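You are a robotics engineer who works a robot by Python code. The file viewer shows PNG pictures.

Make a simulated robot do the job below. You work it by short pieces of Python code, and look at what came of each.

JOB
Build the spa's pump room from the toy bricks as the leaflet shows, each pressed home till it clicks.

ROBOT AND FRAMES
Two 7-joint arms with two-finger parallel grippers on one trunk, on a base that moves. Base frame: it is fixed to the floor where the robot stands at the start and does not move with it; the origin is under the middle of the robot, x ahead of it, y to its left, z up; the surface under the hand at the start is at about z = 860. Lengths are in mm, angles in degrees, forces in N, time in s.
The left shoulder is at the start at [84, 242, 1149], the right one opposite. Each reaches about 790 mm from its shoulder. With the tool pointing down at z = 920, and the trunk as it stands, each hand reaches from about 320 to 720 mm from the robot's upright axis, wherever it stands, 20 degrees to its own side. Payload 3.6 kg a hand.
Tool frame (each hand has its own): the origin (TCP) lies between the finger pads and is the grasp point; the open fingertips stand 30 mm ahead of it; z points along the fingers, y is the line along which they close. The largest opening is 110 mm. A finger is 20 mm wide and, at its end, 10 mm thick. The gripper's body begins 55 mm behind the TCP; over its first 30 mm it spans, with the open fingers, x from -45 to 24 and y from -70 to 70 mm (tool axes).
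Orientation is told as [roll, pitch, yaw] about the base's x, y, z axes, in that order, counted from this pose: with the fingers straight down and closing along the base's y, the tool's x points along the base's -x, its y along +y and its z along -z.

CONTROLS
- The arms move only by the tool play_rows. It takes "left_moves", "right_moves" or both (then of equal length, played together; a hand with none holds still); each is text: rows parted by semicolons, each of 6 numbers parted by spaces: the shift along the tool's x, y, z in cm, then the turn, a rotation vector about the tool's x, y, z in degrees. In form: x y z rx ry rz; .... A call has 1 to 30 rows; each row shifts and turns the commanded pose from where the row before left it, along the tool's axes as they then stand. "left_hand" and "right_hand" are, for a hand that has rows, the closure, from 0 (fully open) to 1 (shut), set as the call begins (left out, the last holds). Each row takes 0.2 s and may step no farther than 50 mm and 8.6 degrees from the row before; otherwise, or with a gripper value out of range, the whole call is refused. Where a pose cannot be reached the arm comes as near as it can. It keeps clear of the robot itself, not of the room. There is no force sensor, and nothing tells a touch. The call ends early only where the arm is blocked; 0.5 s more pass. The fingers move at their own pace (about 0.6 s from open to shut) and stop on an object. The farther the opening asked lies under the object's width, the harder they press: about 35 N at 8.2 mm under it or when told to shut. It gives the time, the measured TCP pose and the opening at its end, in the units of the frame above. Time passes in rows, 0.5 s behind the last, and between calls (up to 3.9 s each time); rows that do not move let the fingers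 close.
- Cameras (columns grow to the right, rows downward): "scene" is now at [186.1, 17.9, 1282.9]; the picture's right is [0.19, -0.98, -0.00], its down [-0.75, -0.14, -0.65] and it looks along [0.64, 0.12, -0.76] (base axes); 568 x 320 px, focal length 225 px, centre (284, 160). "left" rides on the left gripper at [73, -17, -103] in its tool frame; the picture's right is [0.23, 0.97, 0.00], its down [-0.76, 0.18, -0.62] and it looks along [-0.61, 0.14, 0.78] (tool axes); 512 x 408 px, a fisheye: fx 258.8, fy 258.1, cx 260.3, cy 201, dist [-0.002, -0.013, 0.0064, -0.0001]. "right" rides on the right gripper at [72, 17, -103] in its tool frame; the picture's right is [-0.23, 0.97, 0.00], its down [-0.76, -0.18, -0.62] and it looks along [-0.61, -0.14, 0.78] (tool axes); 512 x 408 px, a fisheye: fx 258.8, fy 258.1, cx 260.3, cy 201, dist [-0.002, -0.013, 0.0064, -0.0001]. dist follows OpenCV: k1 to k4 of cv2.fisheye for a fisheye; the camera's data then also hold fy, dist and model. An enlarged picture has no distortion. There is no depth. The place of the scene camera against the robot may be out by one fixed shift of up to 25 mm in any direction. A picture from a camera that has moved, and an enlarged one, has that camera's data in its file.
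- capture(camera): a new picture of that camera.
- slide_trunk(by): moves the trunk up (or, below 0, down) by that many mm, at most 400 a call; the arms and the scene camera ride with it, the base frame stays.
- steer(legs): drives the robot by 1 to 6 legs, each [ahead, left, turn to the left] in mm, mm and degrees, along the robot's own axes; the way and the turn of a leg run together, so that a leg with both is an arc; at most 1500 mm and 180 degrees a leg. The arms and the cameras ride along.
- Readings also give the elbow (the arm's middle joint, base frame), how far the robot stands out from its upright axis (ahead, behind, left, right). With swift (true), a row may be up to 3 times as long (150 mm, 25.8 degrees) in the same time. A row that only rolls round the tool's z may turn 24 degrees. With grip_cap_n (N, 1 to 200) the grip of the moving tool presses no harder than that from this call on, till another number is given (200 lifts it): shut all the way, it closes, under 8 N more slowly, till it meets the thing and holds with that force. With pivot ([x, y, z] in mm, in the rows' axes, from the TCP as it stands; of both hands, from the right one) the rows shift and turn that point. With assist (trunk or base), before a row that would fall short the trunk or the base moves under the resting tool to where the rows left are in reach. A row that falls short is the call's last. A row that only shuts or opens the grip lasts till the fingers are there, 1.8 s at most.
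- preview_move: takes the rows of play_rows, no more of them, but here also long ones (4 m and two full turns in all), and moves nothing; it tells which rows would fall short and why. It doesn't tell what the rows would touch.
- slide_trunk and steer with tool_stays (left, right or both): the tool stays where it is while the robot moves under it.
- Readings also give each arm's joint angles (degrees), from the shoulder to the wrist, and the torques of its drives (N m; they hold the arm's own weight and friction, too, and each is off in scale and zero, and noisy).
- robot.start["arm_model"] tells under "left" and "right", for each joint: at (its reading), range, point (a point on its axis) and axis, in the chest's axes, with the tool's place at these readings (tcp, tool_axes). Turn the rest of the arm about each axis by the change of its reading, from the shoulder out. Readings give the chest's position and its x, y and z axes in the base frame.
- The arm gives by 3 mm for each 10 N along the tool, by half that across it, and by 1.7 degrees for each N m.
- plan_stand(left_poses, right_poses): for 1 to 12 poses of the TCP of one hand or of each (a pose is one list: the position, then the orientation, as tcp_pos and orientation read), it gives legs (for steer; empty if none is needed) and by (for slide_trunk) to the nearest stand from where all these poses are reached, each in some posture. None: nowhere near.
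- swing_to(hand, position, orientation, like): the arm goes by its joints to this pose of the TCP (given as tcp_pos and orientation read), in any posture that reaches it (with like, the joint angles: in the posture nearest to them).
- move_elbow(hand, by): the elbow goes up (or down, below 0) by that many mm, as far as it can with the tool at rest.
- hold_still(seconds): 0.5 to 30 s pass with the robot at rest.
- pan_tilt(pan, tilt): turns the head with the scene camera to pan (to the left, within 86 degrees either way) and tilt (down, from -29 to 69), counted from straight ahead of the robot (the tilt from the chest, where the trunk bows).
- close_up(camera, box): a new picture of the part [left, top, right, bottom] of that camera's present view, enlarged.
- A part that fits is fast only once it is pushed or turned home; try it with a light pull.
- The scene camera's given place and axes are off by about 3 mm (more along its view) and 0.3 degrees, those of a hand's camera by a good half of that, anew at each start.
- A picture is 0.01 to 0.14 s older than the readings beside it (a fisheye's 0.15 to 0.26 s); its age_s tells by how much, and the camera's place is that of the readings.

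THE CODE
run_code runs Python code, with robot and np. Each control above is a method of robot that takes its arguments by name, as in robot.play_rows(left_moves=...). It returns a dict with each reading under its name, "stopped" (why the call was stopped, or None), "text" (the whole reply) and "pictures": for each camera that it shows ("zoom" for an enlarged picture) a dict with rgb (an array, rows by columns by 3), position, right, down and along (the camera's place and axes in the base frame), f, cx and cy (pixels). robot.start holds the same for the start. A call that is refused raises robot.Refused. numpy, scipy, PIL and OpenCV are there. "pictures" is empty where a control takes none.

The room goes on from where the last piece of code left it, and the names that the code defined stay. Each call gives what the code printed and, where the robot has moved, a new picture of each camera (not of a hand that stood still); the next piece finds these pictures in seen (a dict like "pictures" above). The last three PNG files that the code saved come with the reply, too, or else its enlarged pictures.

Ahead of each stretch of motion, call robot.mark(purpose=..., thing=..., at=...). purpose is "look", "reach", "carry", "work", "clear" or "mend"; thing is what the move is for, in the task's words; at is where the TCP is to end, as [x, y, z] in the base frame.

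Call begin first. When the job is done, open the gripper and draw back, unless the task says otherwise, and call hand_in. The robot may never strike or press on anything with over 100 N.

Request:
begin()

```text
The code runs in /workdir/runs/start0.
clock: 0.0
left_tcp_pos: [456.7, 244.2, 1170.6]
left_orientation: [0.0, 0.0, 0.0]
left_width: 110.0
left_joint angles: [138.1, 47.9, -100.9, 100.9, 163.8, -128.1, 99.5]
left_joint torques: [18.0, -3.68, 8.44, -3.26, 0.08, -0.09, 0.09]
left_elbow: [268.4, 454.4, 1285.3]
right_tcp_pos: [387.7, -134.1, 1134.4]
right_orientation: [0.0, 0.0, 0.0]
right_width: 109.8
right_joint angles: [135.0, 37.7, -95.3, 116.1, -95.6, 113.2, -139.4]
right_joint torques: [10.04, -0.64, 4.37, -3.28, -0.13, 0.0, 0.16]
right_elbow: [303.2, -410.8, 1299.4]
trunk travel left (down, up): [-266.0, 497.0]
robot x, y, heading: [-1.3, 1.1, -0.1]
stands out: [511.0, 274.0, 524.0, 473.0]
chest position: [65.2, -0.3, 1152.0]
chest axes: [[0.9836, 0.0, -0.1803], [0.0, 1.0, 0.0], [0.1803, 0.0, 0.9836]]
head pan, tilt: [11.0, 49.5]
at 0 s; pictures: scene, right, left
```

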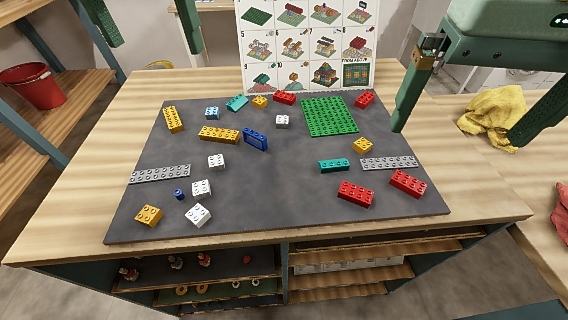

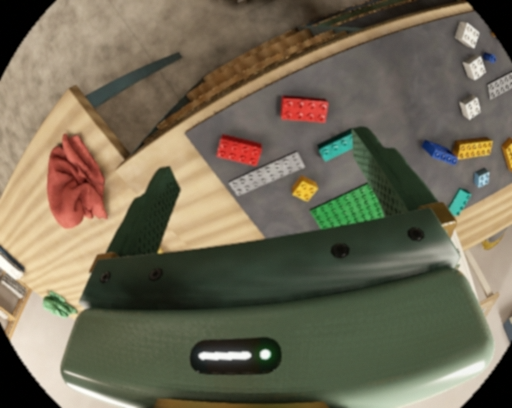

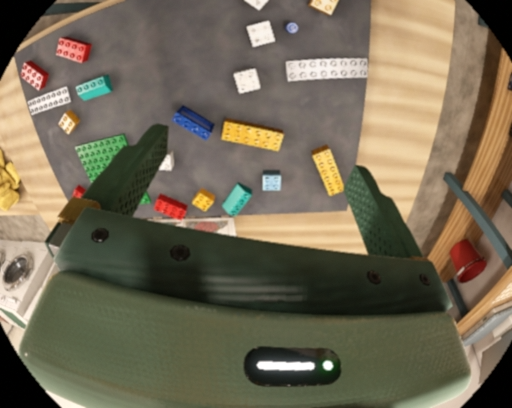

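```python
import json
print({k:(v if k not in('pictures',) else None) for k,v in robot.start.items()})
for k,v in robot.start['pictures'].items():
    print(k,{a:b for a,b in v.items() if a!='rgb'}, v['rgb'].shape)
r=robot.close_up(camera='scene',box=[230,0,390,100])
print(r['text'])
z=r['pictures']['zoom']; print(z['rgb'].shape,{a:b for a,b in z.items() if a!='rgb'})
```

```text
{'stopped': None, 'text': 'clock: 0.0\nleft_tcp_pos: [456.7, 244.2, 1170.6]\nleft_orientation: [0.0, 0.0, 0.0]\nleft_width: 110.0\nleft_joint angles: [138.1, 47.9, -100.9, 100.9, 163.8, -128.1, 99.5]\nleft_joint torques: [18.0, -3.68, 8.44, -3.26, 0.08, -0.09, 0.09]\nleft_elbow: [268.4, 454.4, 1285.3]\nright_tcp_pos: [387.7, -134.1, 1134.4]\nright_orientation: [0.0, 0.0, 0.0]\nright_width: 109.8\nright_joint angles: [135.0, 37.7, -95.3, 116.1, -95.6, 113.2, -139.4]\nright_joint torques: [10.04, -0.64, 4.37, -3.28, -0.13, 0.0, 0.16]\nright_elbow: [303.2, -410.8, 1299.4]\ntrunk travel left (down, up): [-266.0, 497.0]\nrobot x, y, heading: [-1.3, 1.1, -0.1]\nstands out: [511.0, 274.0, 524.0, 473.0]\nchest position: [65.2, -0.3, 1152.0]\nchest axes: [[0.9836, 0.0, -0.1803], [0.0, 1.0, 0.0], [0.1803, 0.0, 0.9836]]\nhead pan, tilt: [11.0, 49.5]', 'clock': 0.0, 'left_tcp_pos': [456.7, 244.2, 1170.6], 'left_orientation': [0.0, 0.0, 0.0], 'left_width': 110.0, 'left_joint angles': [138.1, 47.9, -100.9, 100.9, 163.8, -128.1, 99.5], 'left_joint torques': [18.0, -3.68, 8.44, -3.26, 0.08, -0.09, 0.09], 'left_elbow': [268.4, 454.4, 1285.3], 'right_tcp_pos': [387.7, -134.1, 1134.4], 'right_orientation': [0.0, 0.0, 0.0], 'right_width': 109.8, 'right_joint angles': [135.0, 37.7, -95.3, 116.1, -95.6, 113.2, -139.4], 'right_joint torques': [10.04, -0.64, 4.37, -3.28, -0.13, 0.0, 0.16], 'right_elbow': [303.2, -410.8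, 1299.4], 'trunk travel left (down, up)': [-266.0, 497.0], 'robot x, y, heading': [-1.3, 1.1, -0.1], 'stands out': [511.0, 274.0, 524.0, 473.0], 'chest position': [65.2, -0.3, 1152.0], 'chest axes': [[0.9836, 0.0, -0.1803], [0.0, 1.0, 0.0], [0.1803, 0.0, 0.9836]], 'head pan, tilt': [11.0, 49.5], 'pictures': None, 'arm_model': {'left': {'at': [138.11, 47.86, -100.86, 100.9, 163.83, -128.14, 99.53], 'range': [[-66.0, 170.0], [-23.0, 147.0], [-147.0, 147.0], [2.0, 144.0], [-164.0, 164.0], [-164.0, 164.0], [-172.0, 172.0]], 'point': [[19.3, 173.6, 0.2], [19.3, 241.7, 0.2], [61.2, 311.1, 47.0], [177.3, 453.8, 168.3], [242.4, 398.8, 213.9], [346.3, 244.6, 275.5], [356.2, 244.6, 221.4]], 'axis': [[0.0, -1.0, 0.0], [-0.7449, 0.0, 0.6672], [-0.4477, -0.7415, -0.4998], [0.6383, 0.1264, -0.7593], [-0.5303, 0.7873, -0.3147], [-0.9306, 0.1431, 0.3368], [-0.1815, 0.0004, 0.9834]], 'slides': [False, False, False, False, False, False, False], 'tcp': [380.7, 244.6, 88.7], 'tool_axes': [[-0.9834, -0.0005, -0.1815], [-0.0005, 1.0, -0.0005], [0.1815, -0.0004, -0.9834]]}, 'right': {'at': [135.0, 37.74, -95.31, 116.06, -95.62, 113.2, -139.43], 'range': [[-66.0, 170.0], [-23.0, 147.0], [-147.0, 147.0], [2.0, 144.0], [-164.0, 164.0], [-164.0, 164.0], [-172.0, 172.0]], 'point': [[19.3, -173.7, 0.2], [19.3, -241.8, 0.2], [71.6, -299.1, 52.5], [208.2, -409.8, 185.4], [247.6, -325.7, 212.4], [286.8, -134.6, 228.6], [296.7, -134.5, 174.5]], 'axis': [[0.0, -1.0, 0.0], [0.7075, 0.0, -0.7067], [0.5588, -0.6121, 0.5595], [-0.6645, 0.0732, 0.7437], [0.2001, 0.9763, 0.0828], [-0.4641, 0.6578, -0.5933], [0.18, 0.0002, -0.9837]], 'slides': [False, False, False, False, False, False, False], 'tcp': [321.0, -134.5, 41.7], 'tool_axes': [[-0.9837, -0.0002, -0.18], [-0.0002, 1.0, 0.0001], [0.18, 0.0002, -0.9837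]]}}}
scene {'position': array([ 186.1,   17.9, 1282.9]), 'right': array([ 1.906e-01, -9.817e-01, -1.000e-04]), 'down': array([-0.747 , -0.145 , -0.6489]), 'along': array([ 0.637 ,  0.1237, -0.7609]), 'f': 225.0, 'cx': 284.0, 'cy': 160.0, 'age_s': 0.108} (320, 568, 3)
right {'position': array([ 314.9, -117.4, 1239.4]), 'right': array([2.269e-01, 9.739e-01, 9.000e-04]), 'down': array([ 0.7615, -0.1781,  0.6232]), 'along': array([ 0.6072, -0.1407, -0.7821]), 'f': 258.8, 'cx': 260.3, 'cy': 201.0, 'fy': 258.1, 'dist': array([-0.002 , -0.013 ,  0.0064, -0.0001]), 'model': 'fisheye', 'age_s': 0.216} (408, 512, 3)
left {'position': array([ 383.4,  226.9, 1273. ]), 'right': array([-0.2274,  0.9738,  0.    ]), 'down': array([0.7613, 0.1778, 0.6236]), 'along': array([ 0.6072,  0.1418, -0.7818]), 'f': 258.8, 'cx': 260.3, 'cy': 201.0, 'fy': 258.1, 'dist': array([-0.002 , -0.013 ,  0.0064, -0.0001]), 'model': 'fisheye', 'age_s': 0.231} (408, 512, 3)
3.20 times; it has an f, cx and cy of its own
(320, 568, 3) {'position': array([ 186.1,   17.9, 1282.9]), 'right': array([ 1.906e-01, -9.817e-01, -1.000e-04]), 'down': array([-0.747 , -0.145 , -0.6489]), 'along': array([ 0.637 ,  0.1237, -0.7609]), 'f': 719.9, 'cx': 200.8, 'cy': 512.0, 'age_s': 0.108}
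at 0 s; pictures: 002_zoom.png
```

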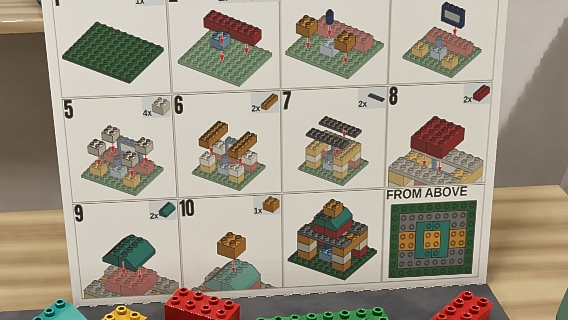

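```python
robot.mark(purpose="look",thing="leaflet",at=[387.7,-134.1,1134.4])
r=robot.pan_tilt(pan=8,tilt=36)
print(r['text'])
```

```text
clock: 1.2
left_tcp_pos: [457.0, 244.1, 1170.5]
left_orientation: [0.0, 0.0, 0.0]
left_width: 110.0
left_joint angles: [138.1, 47.8, -100.9, 100.8, 163.8, -128.1, 99.5]
left_joint torques: [18.31, -4.33, 8.36, -3.13, 0.09, -0.09, 0.16]
left_elbow: [268.4, 454.4, 1285.3]
right_tcp_pos: [387.4, -134.2, 1133.9]
right_orientation: [0.0, 0.1, 0.0]
right_width: 109.8
right_joint angles: [135.0, 37.8, -95.3, 116.2, -95.6, 113.2, -139.4]
right_joint torques: [9.96, -0.68, 4.39, -3.54, -0.14, 0.0, 0.13]
right_elbow: [305.1, -408.3, 1295.6]
trunk travel left (down, up): [-266.0, 497.0]
robot x, y, heading: [-1.3, 1.1, -0.1]
stands out: [511.0, 274.0, 524.0, 473.0]
chest position: [65.2, -0.3, 1152.0]
chest axes: [[0.9836, 0.0, -0.1802], [0.0, 1.0, -0.0001], [0.1802, 0.0, 0.9836]]
head pan, tilt: [7.9, 36.0]
at 1 s; pictures: scene
```

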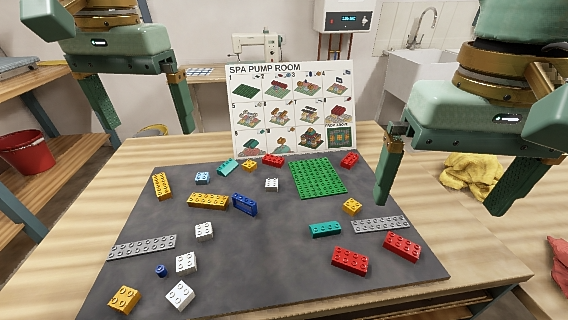

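```python
from PIL import Image
import cv2
def zoom(cam,box):
    r=robot.close_up(camera=cam,box=box)
    return r['pictures']['zoom']
def save(a,name,s=1):
    im=Image.fromarray(np.asarray(a).astype(np.uint8))
    if s!=1: im=im.resize((int(im.width*s),int(im.height*s)),Image.BICUBIC)
    im.save(name)
z=zoom('scene',[215,55,375,165]); save(z['rgb'],'a.png',2)
z=zoom('scene',[225,68,295,104]); save(z['rgb'],'b.png',2.5);print(z['f'])
z=zoom('scene',[288,66,358,102]); save(z['rgb'],'c.png',2.5)
```

```text
1825.5
at 1 s; pictures: a.png, b.png, c.png
```

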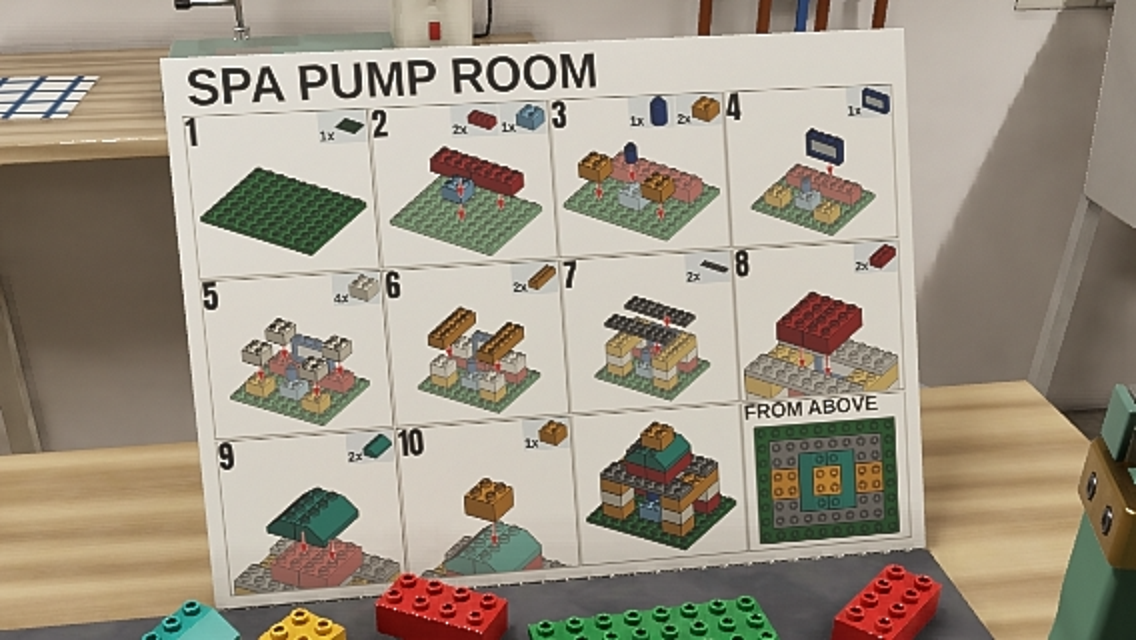

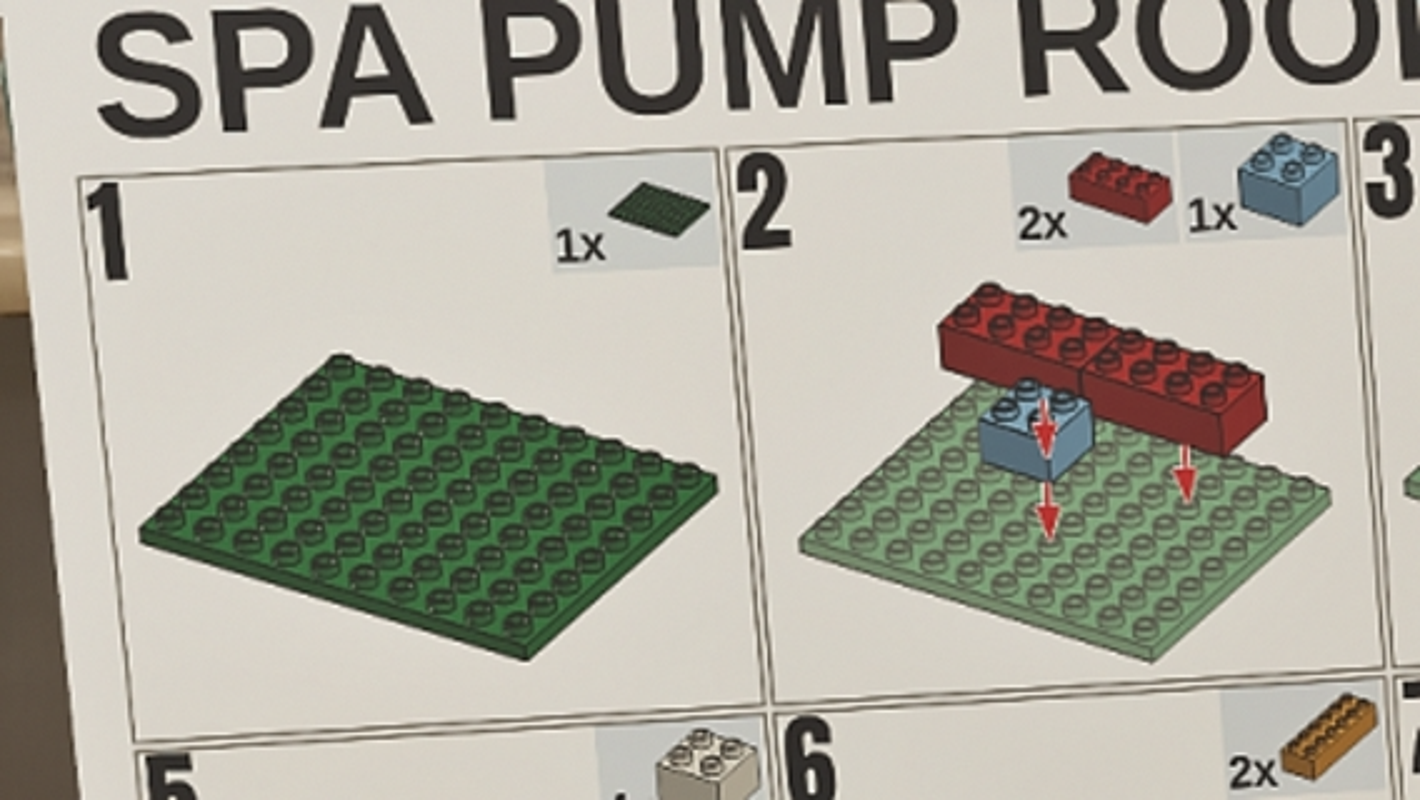

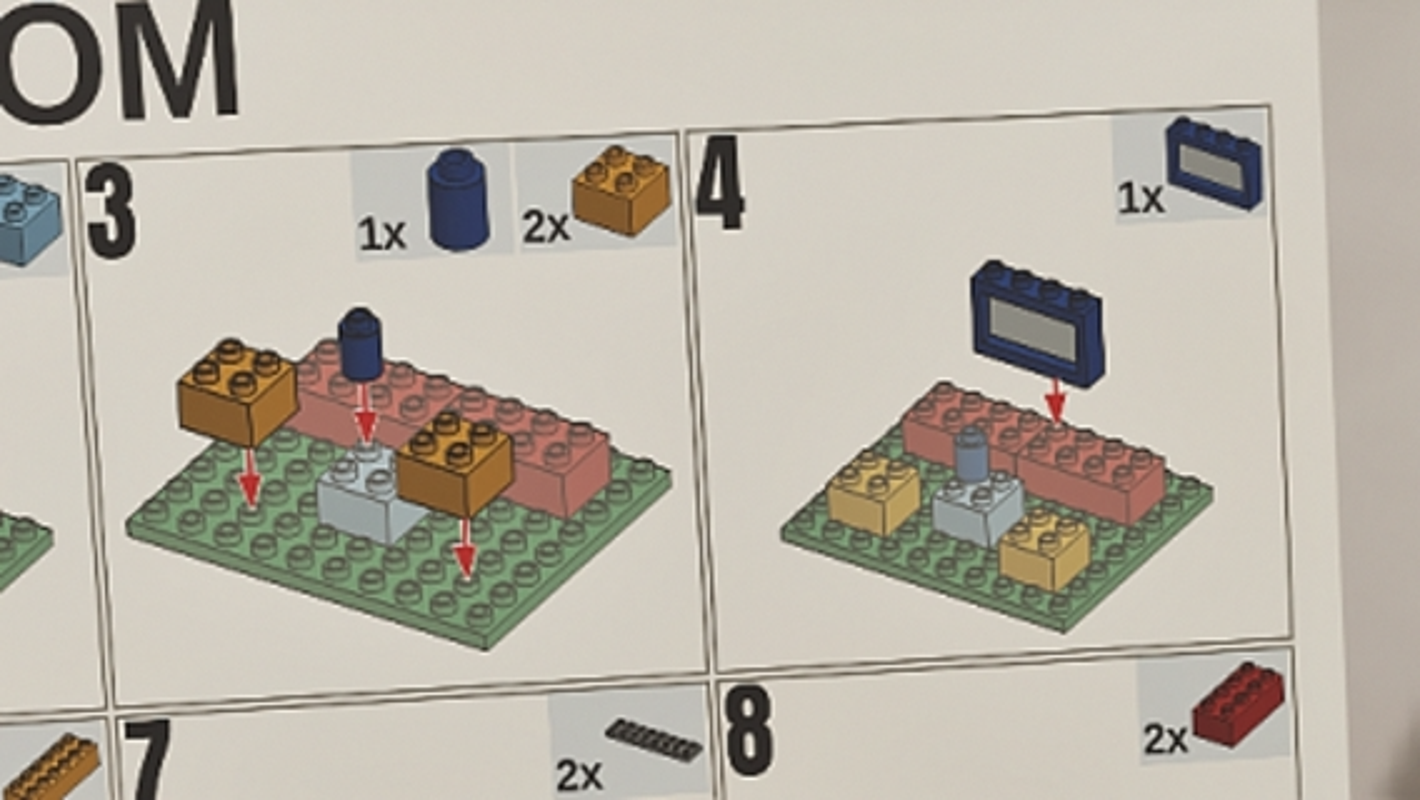

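```python
LE={}
for i,b in enumerate([[228,97,298,133],[290,95,360,131],[230,124,300,160]]):
    z=zoom('scene',b); LE[i]=z; save(z['rgb'],'abc'[i]+'.png',2.5)
```

```text
at 1 s; pictures: a.png, b.png, c.png
```

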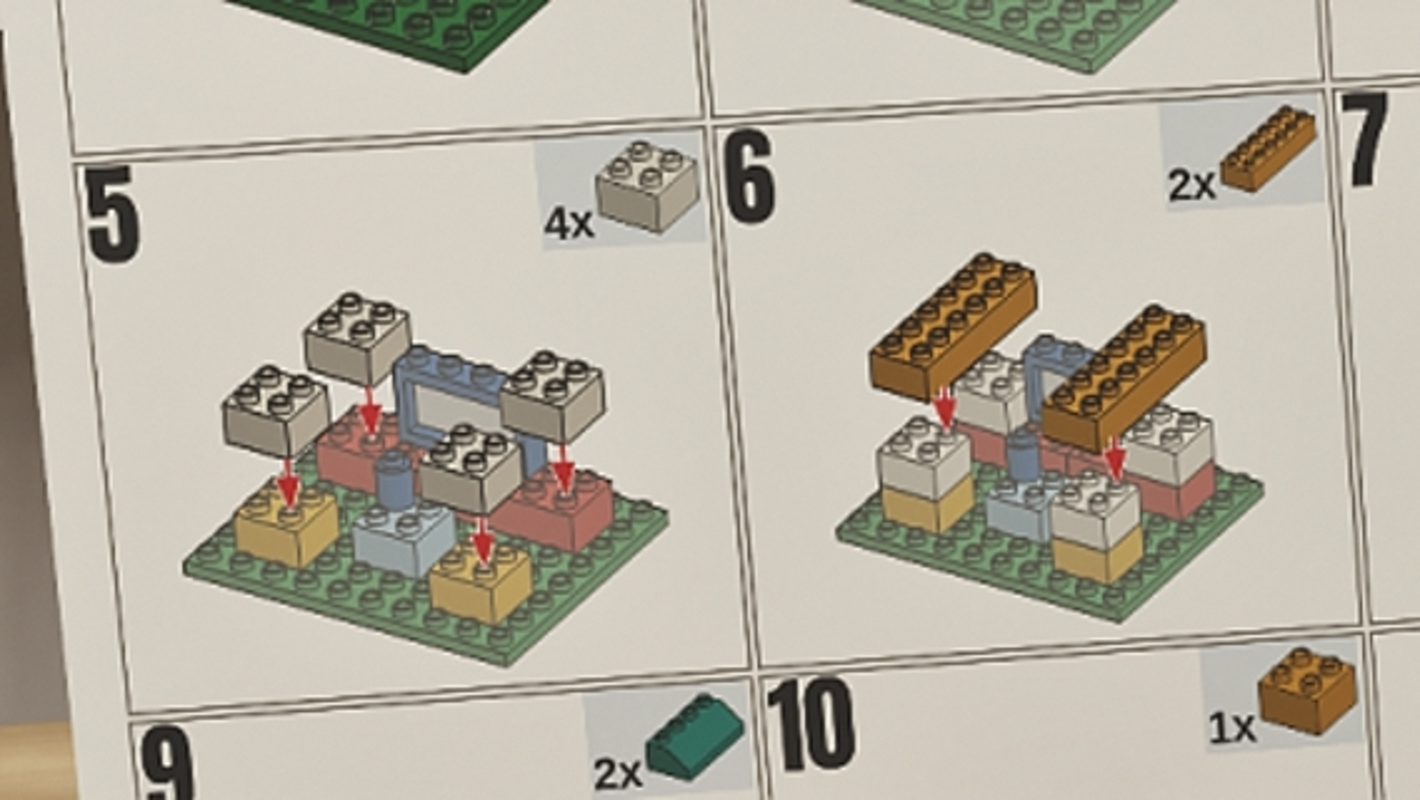

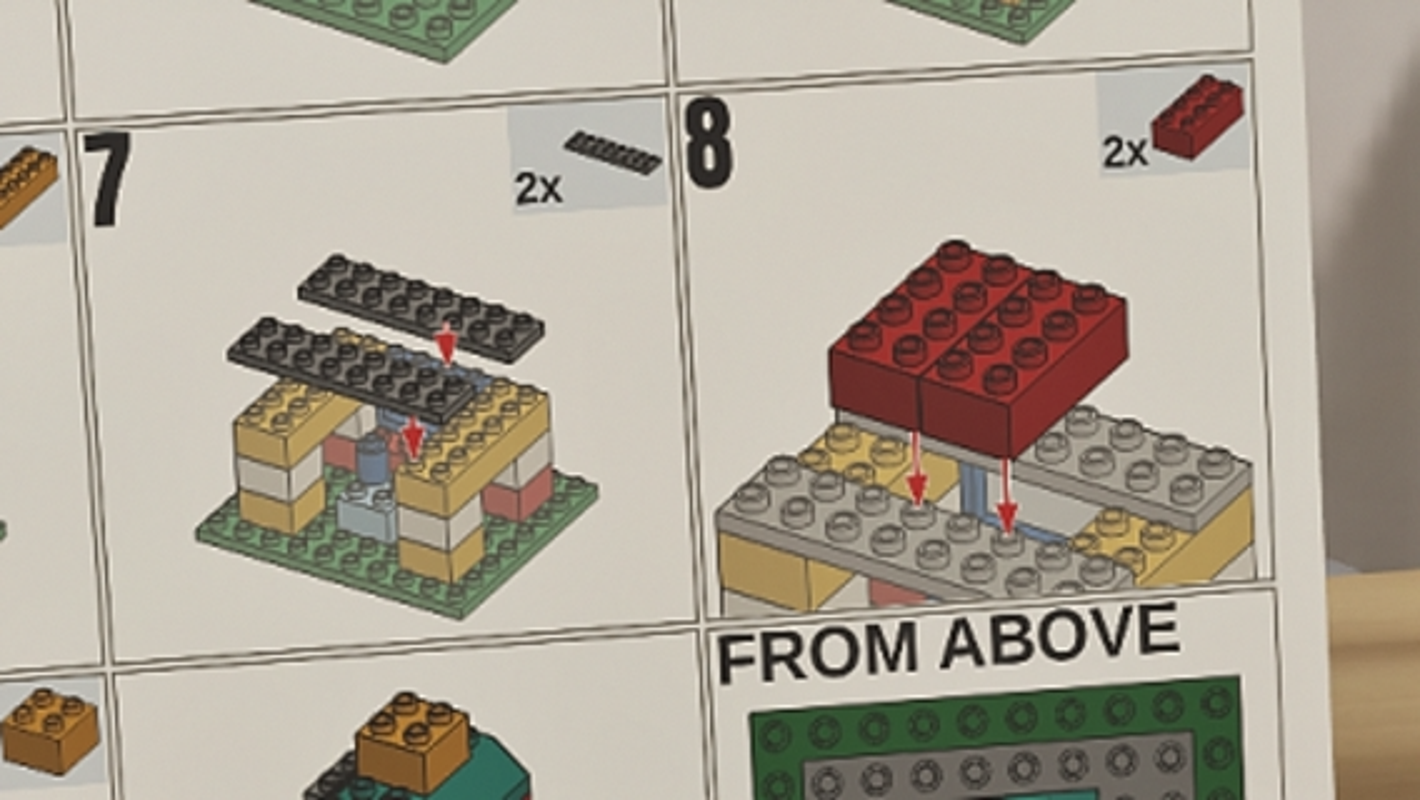

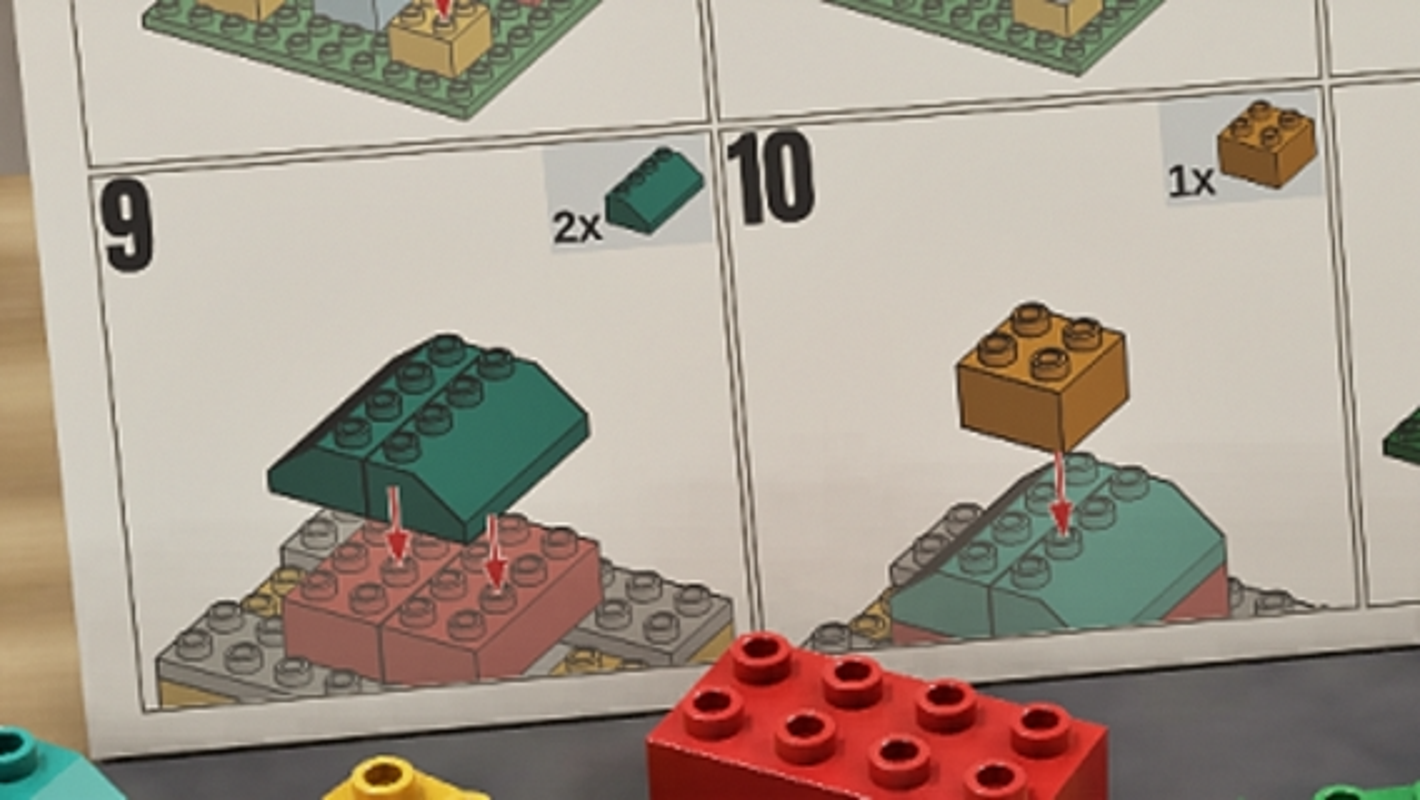

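```python
z=zoom('scene',[292,120,362,156]); save(z['rgb'],'a.png',2.5)
z=zoom('scene',[320,120,362,154]); save(z['rgb'],'b.png',2.5);print(z['f'])
z=zoom('scene',[294,122,334,154]); save(z['rgb'],'c.png',2.5);print(z['f'])
```

```text
2117.4
2249.8
at 1 s; pictures: a.png, b.png, c.png
```

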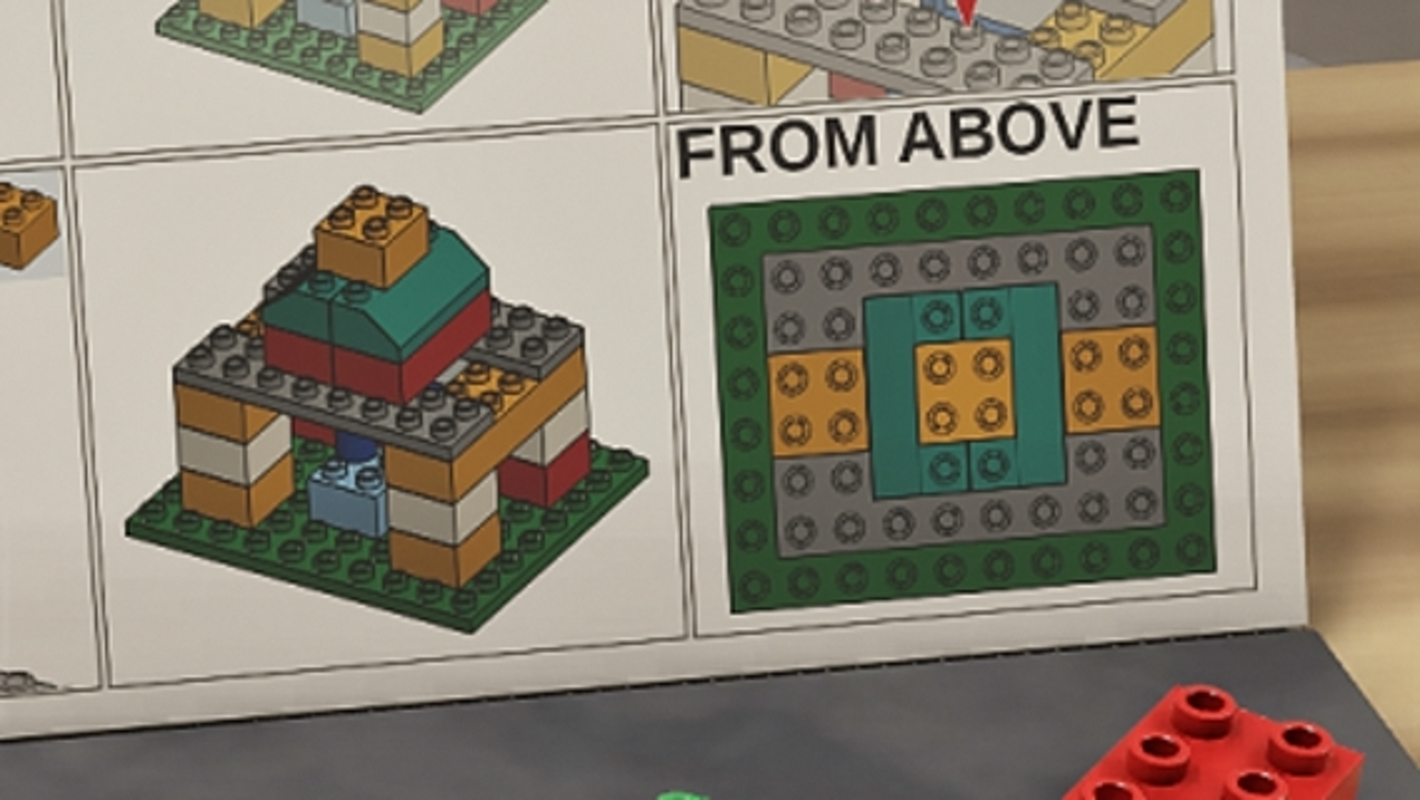

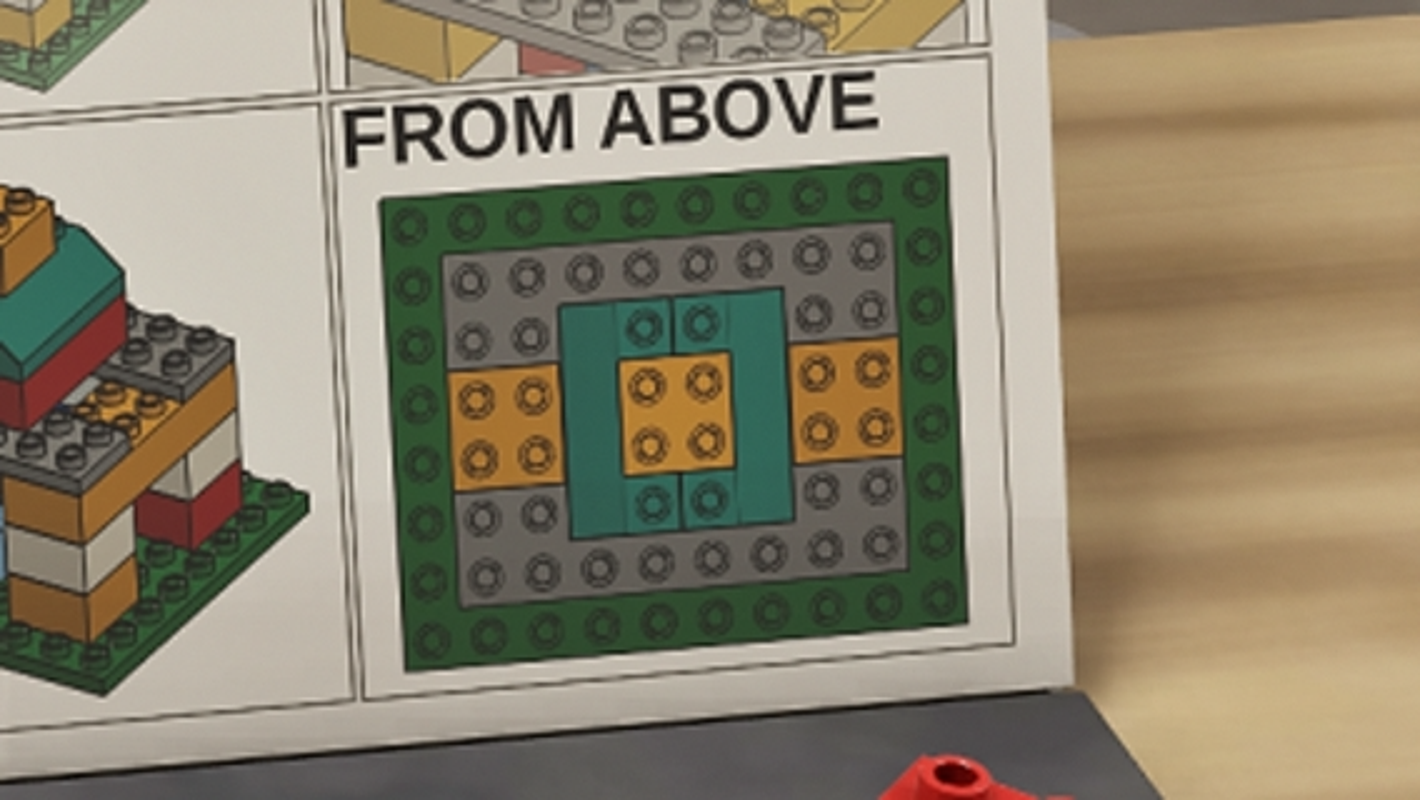

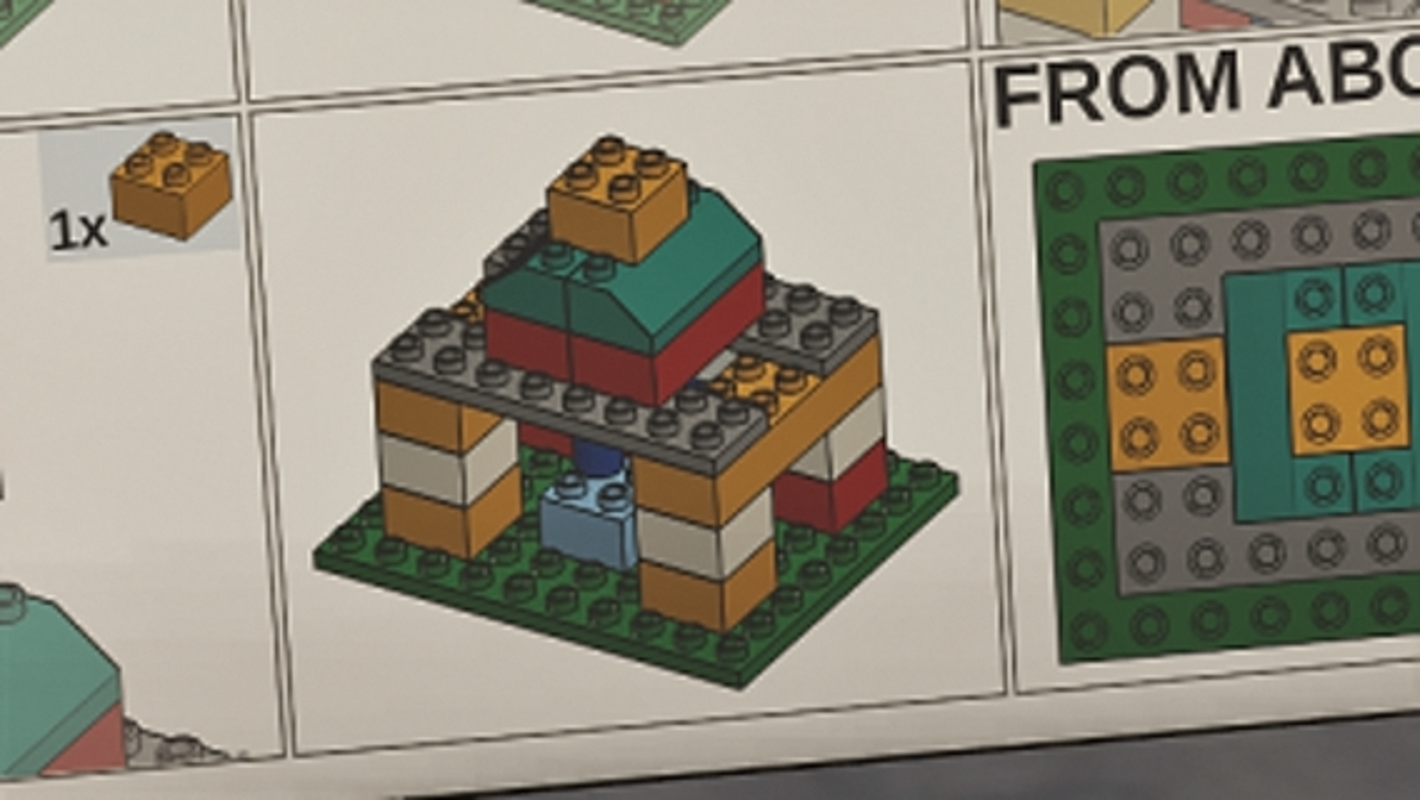

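```python
LZ={}
for n,b in dict(s3=[290,72,324,100],s4=[318,72,352,98],s5=[232,102,266,130]).items():
    z=zoom('scene',b); LZ[n]=z; save(z['rgb'],n+'.png',2.5); print(z['f'],z['cx'],z['cy'])
```

```text
2571.1 21.1 1005.7
2768.9 -343.7 1083.1
2571.1 684.0 662.9
at 1 s; pictures: s3.png, s4.png, s5.png
```

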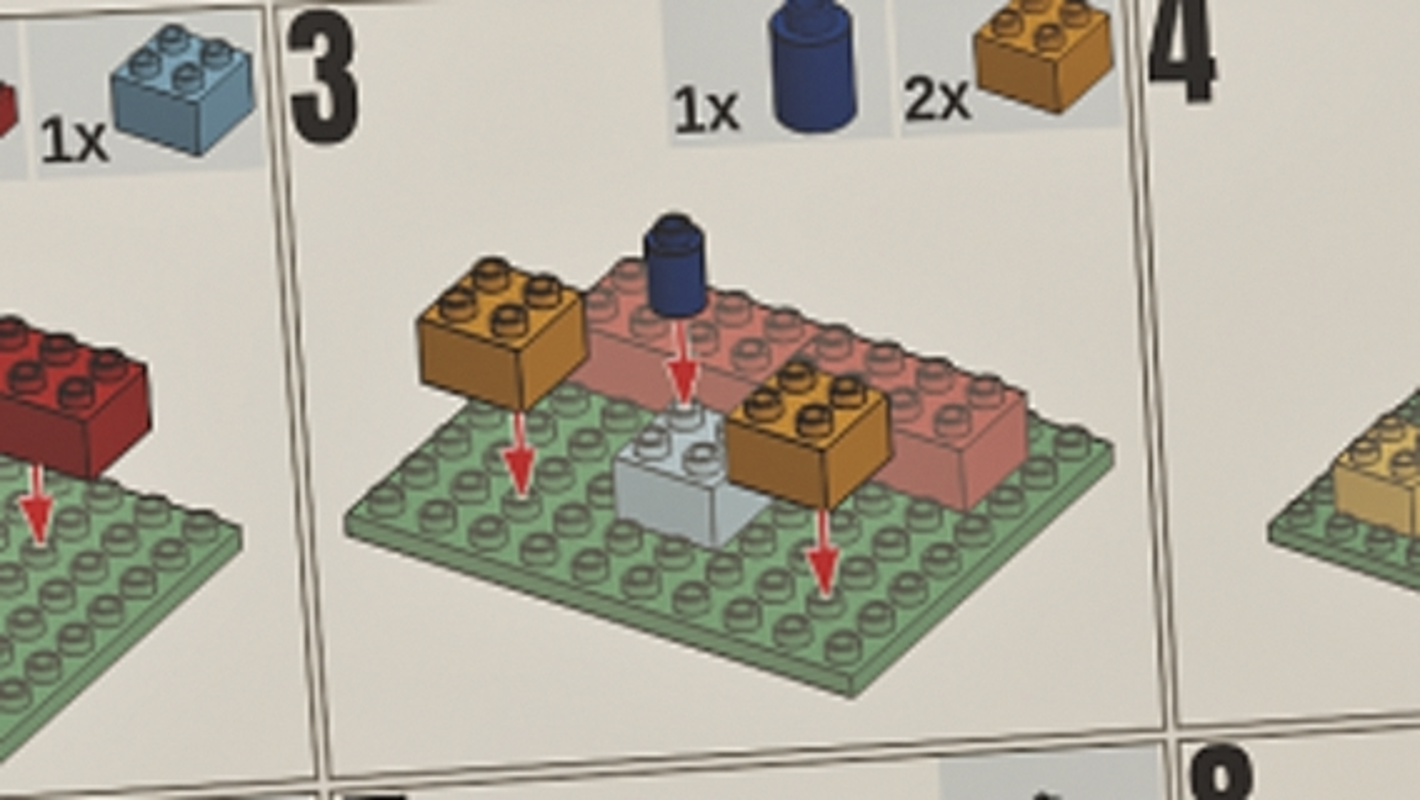

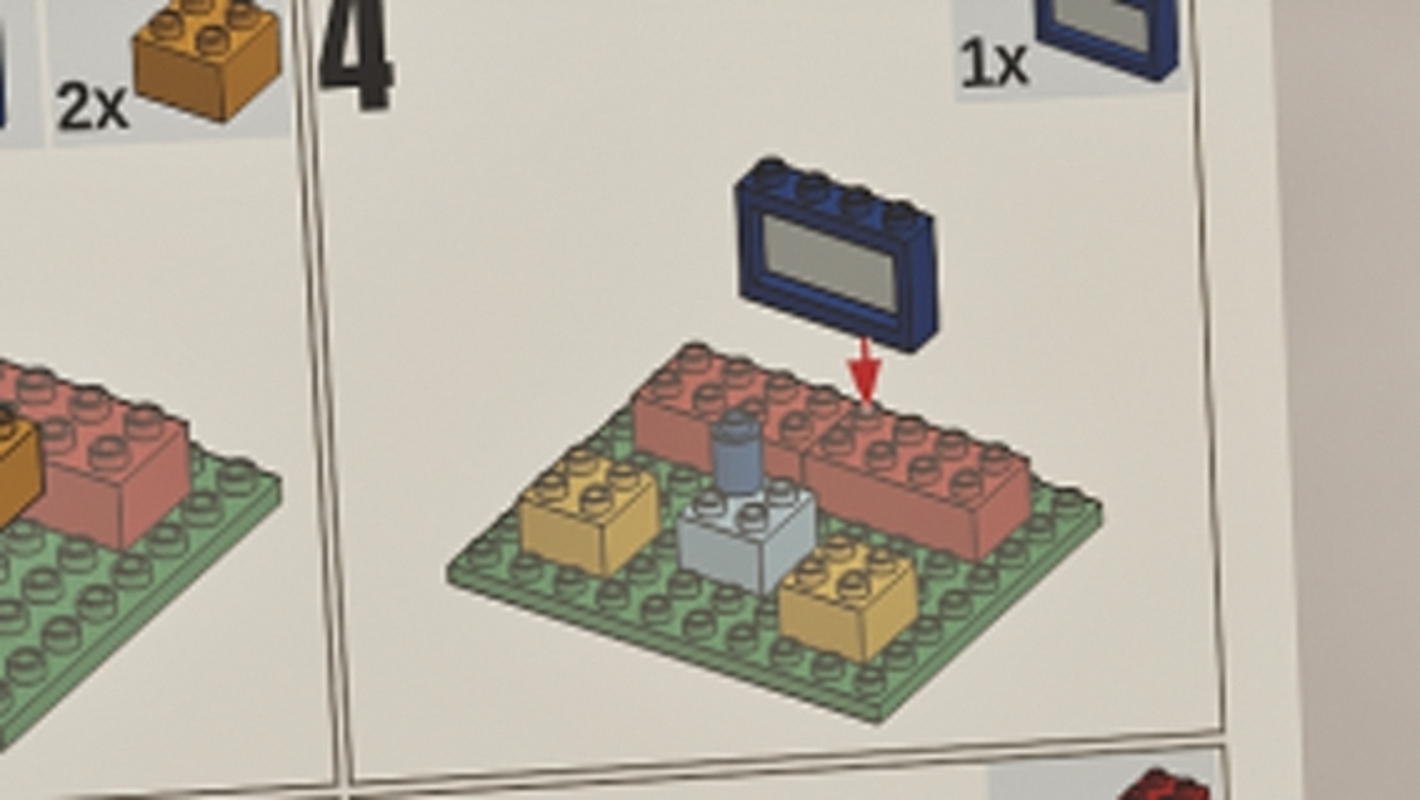

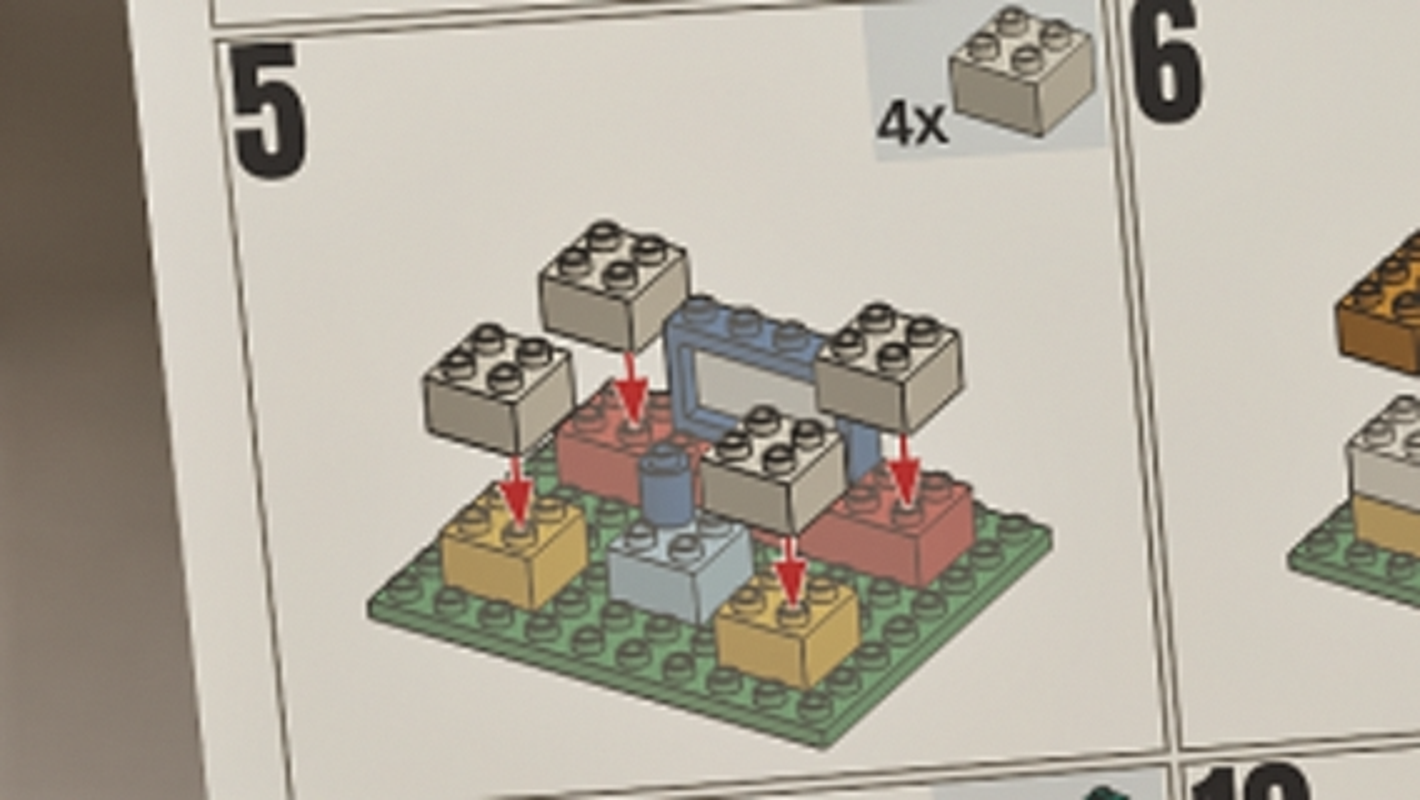

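```python
SZ={}
for n,b in dict(plate=[275,145,375,205],mid=[185,145,285,225],right=[300,190,430,280]).items():
    z=zoom('scene',b); SZ[n]=z; save(z['rgb'],n+'.png',2.5); print({a:b for a,b in z.items() if a!='rgb'})
```

```text
{'position': array([ 200.8,   14.9, 1306.7]), 'right': array([ 0.1376, -0.9905,  0.    ]), 'down': array([-0.5833, -0.081 , -0.8082]), 'along': array([ 0.8005,  0.1112, -0.5889]), 'f': 1199.9, 'cx': 65.3, 'cy': 80.0, 'age_s': 0.1}
{'position': array([ 200.8,   14.9, 1306.7]), 'right': array([ 0.1376, -0.9905,  0.    ]), 'down': array([-0.5833, -0.081 , -0.8082]), 'along': array([ 0.8005,  0.1112, -0.5889]), 'f': 899.9, 'cx': 480.0, 'cy': 60.0, 'age_s': 0.1}
{'position': array([ 200.8,   14.9, 1306.7]), 'right': array([ 0.1376, -0.9905,  0.    ]), 'down': array([-0.5833, -0.081 , -0.8082]), 'along': array([ 0.8005,  0.1112, -0.5889]), 'f': 799.9, 'cx': -4.0, 'cy': -106.7, 'age_s': 0.1}
at 1 s; pictures: plate.png, mid.png, right.png
```

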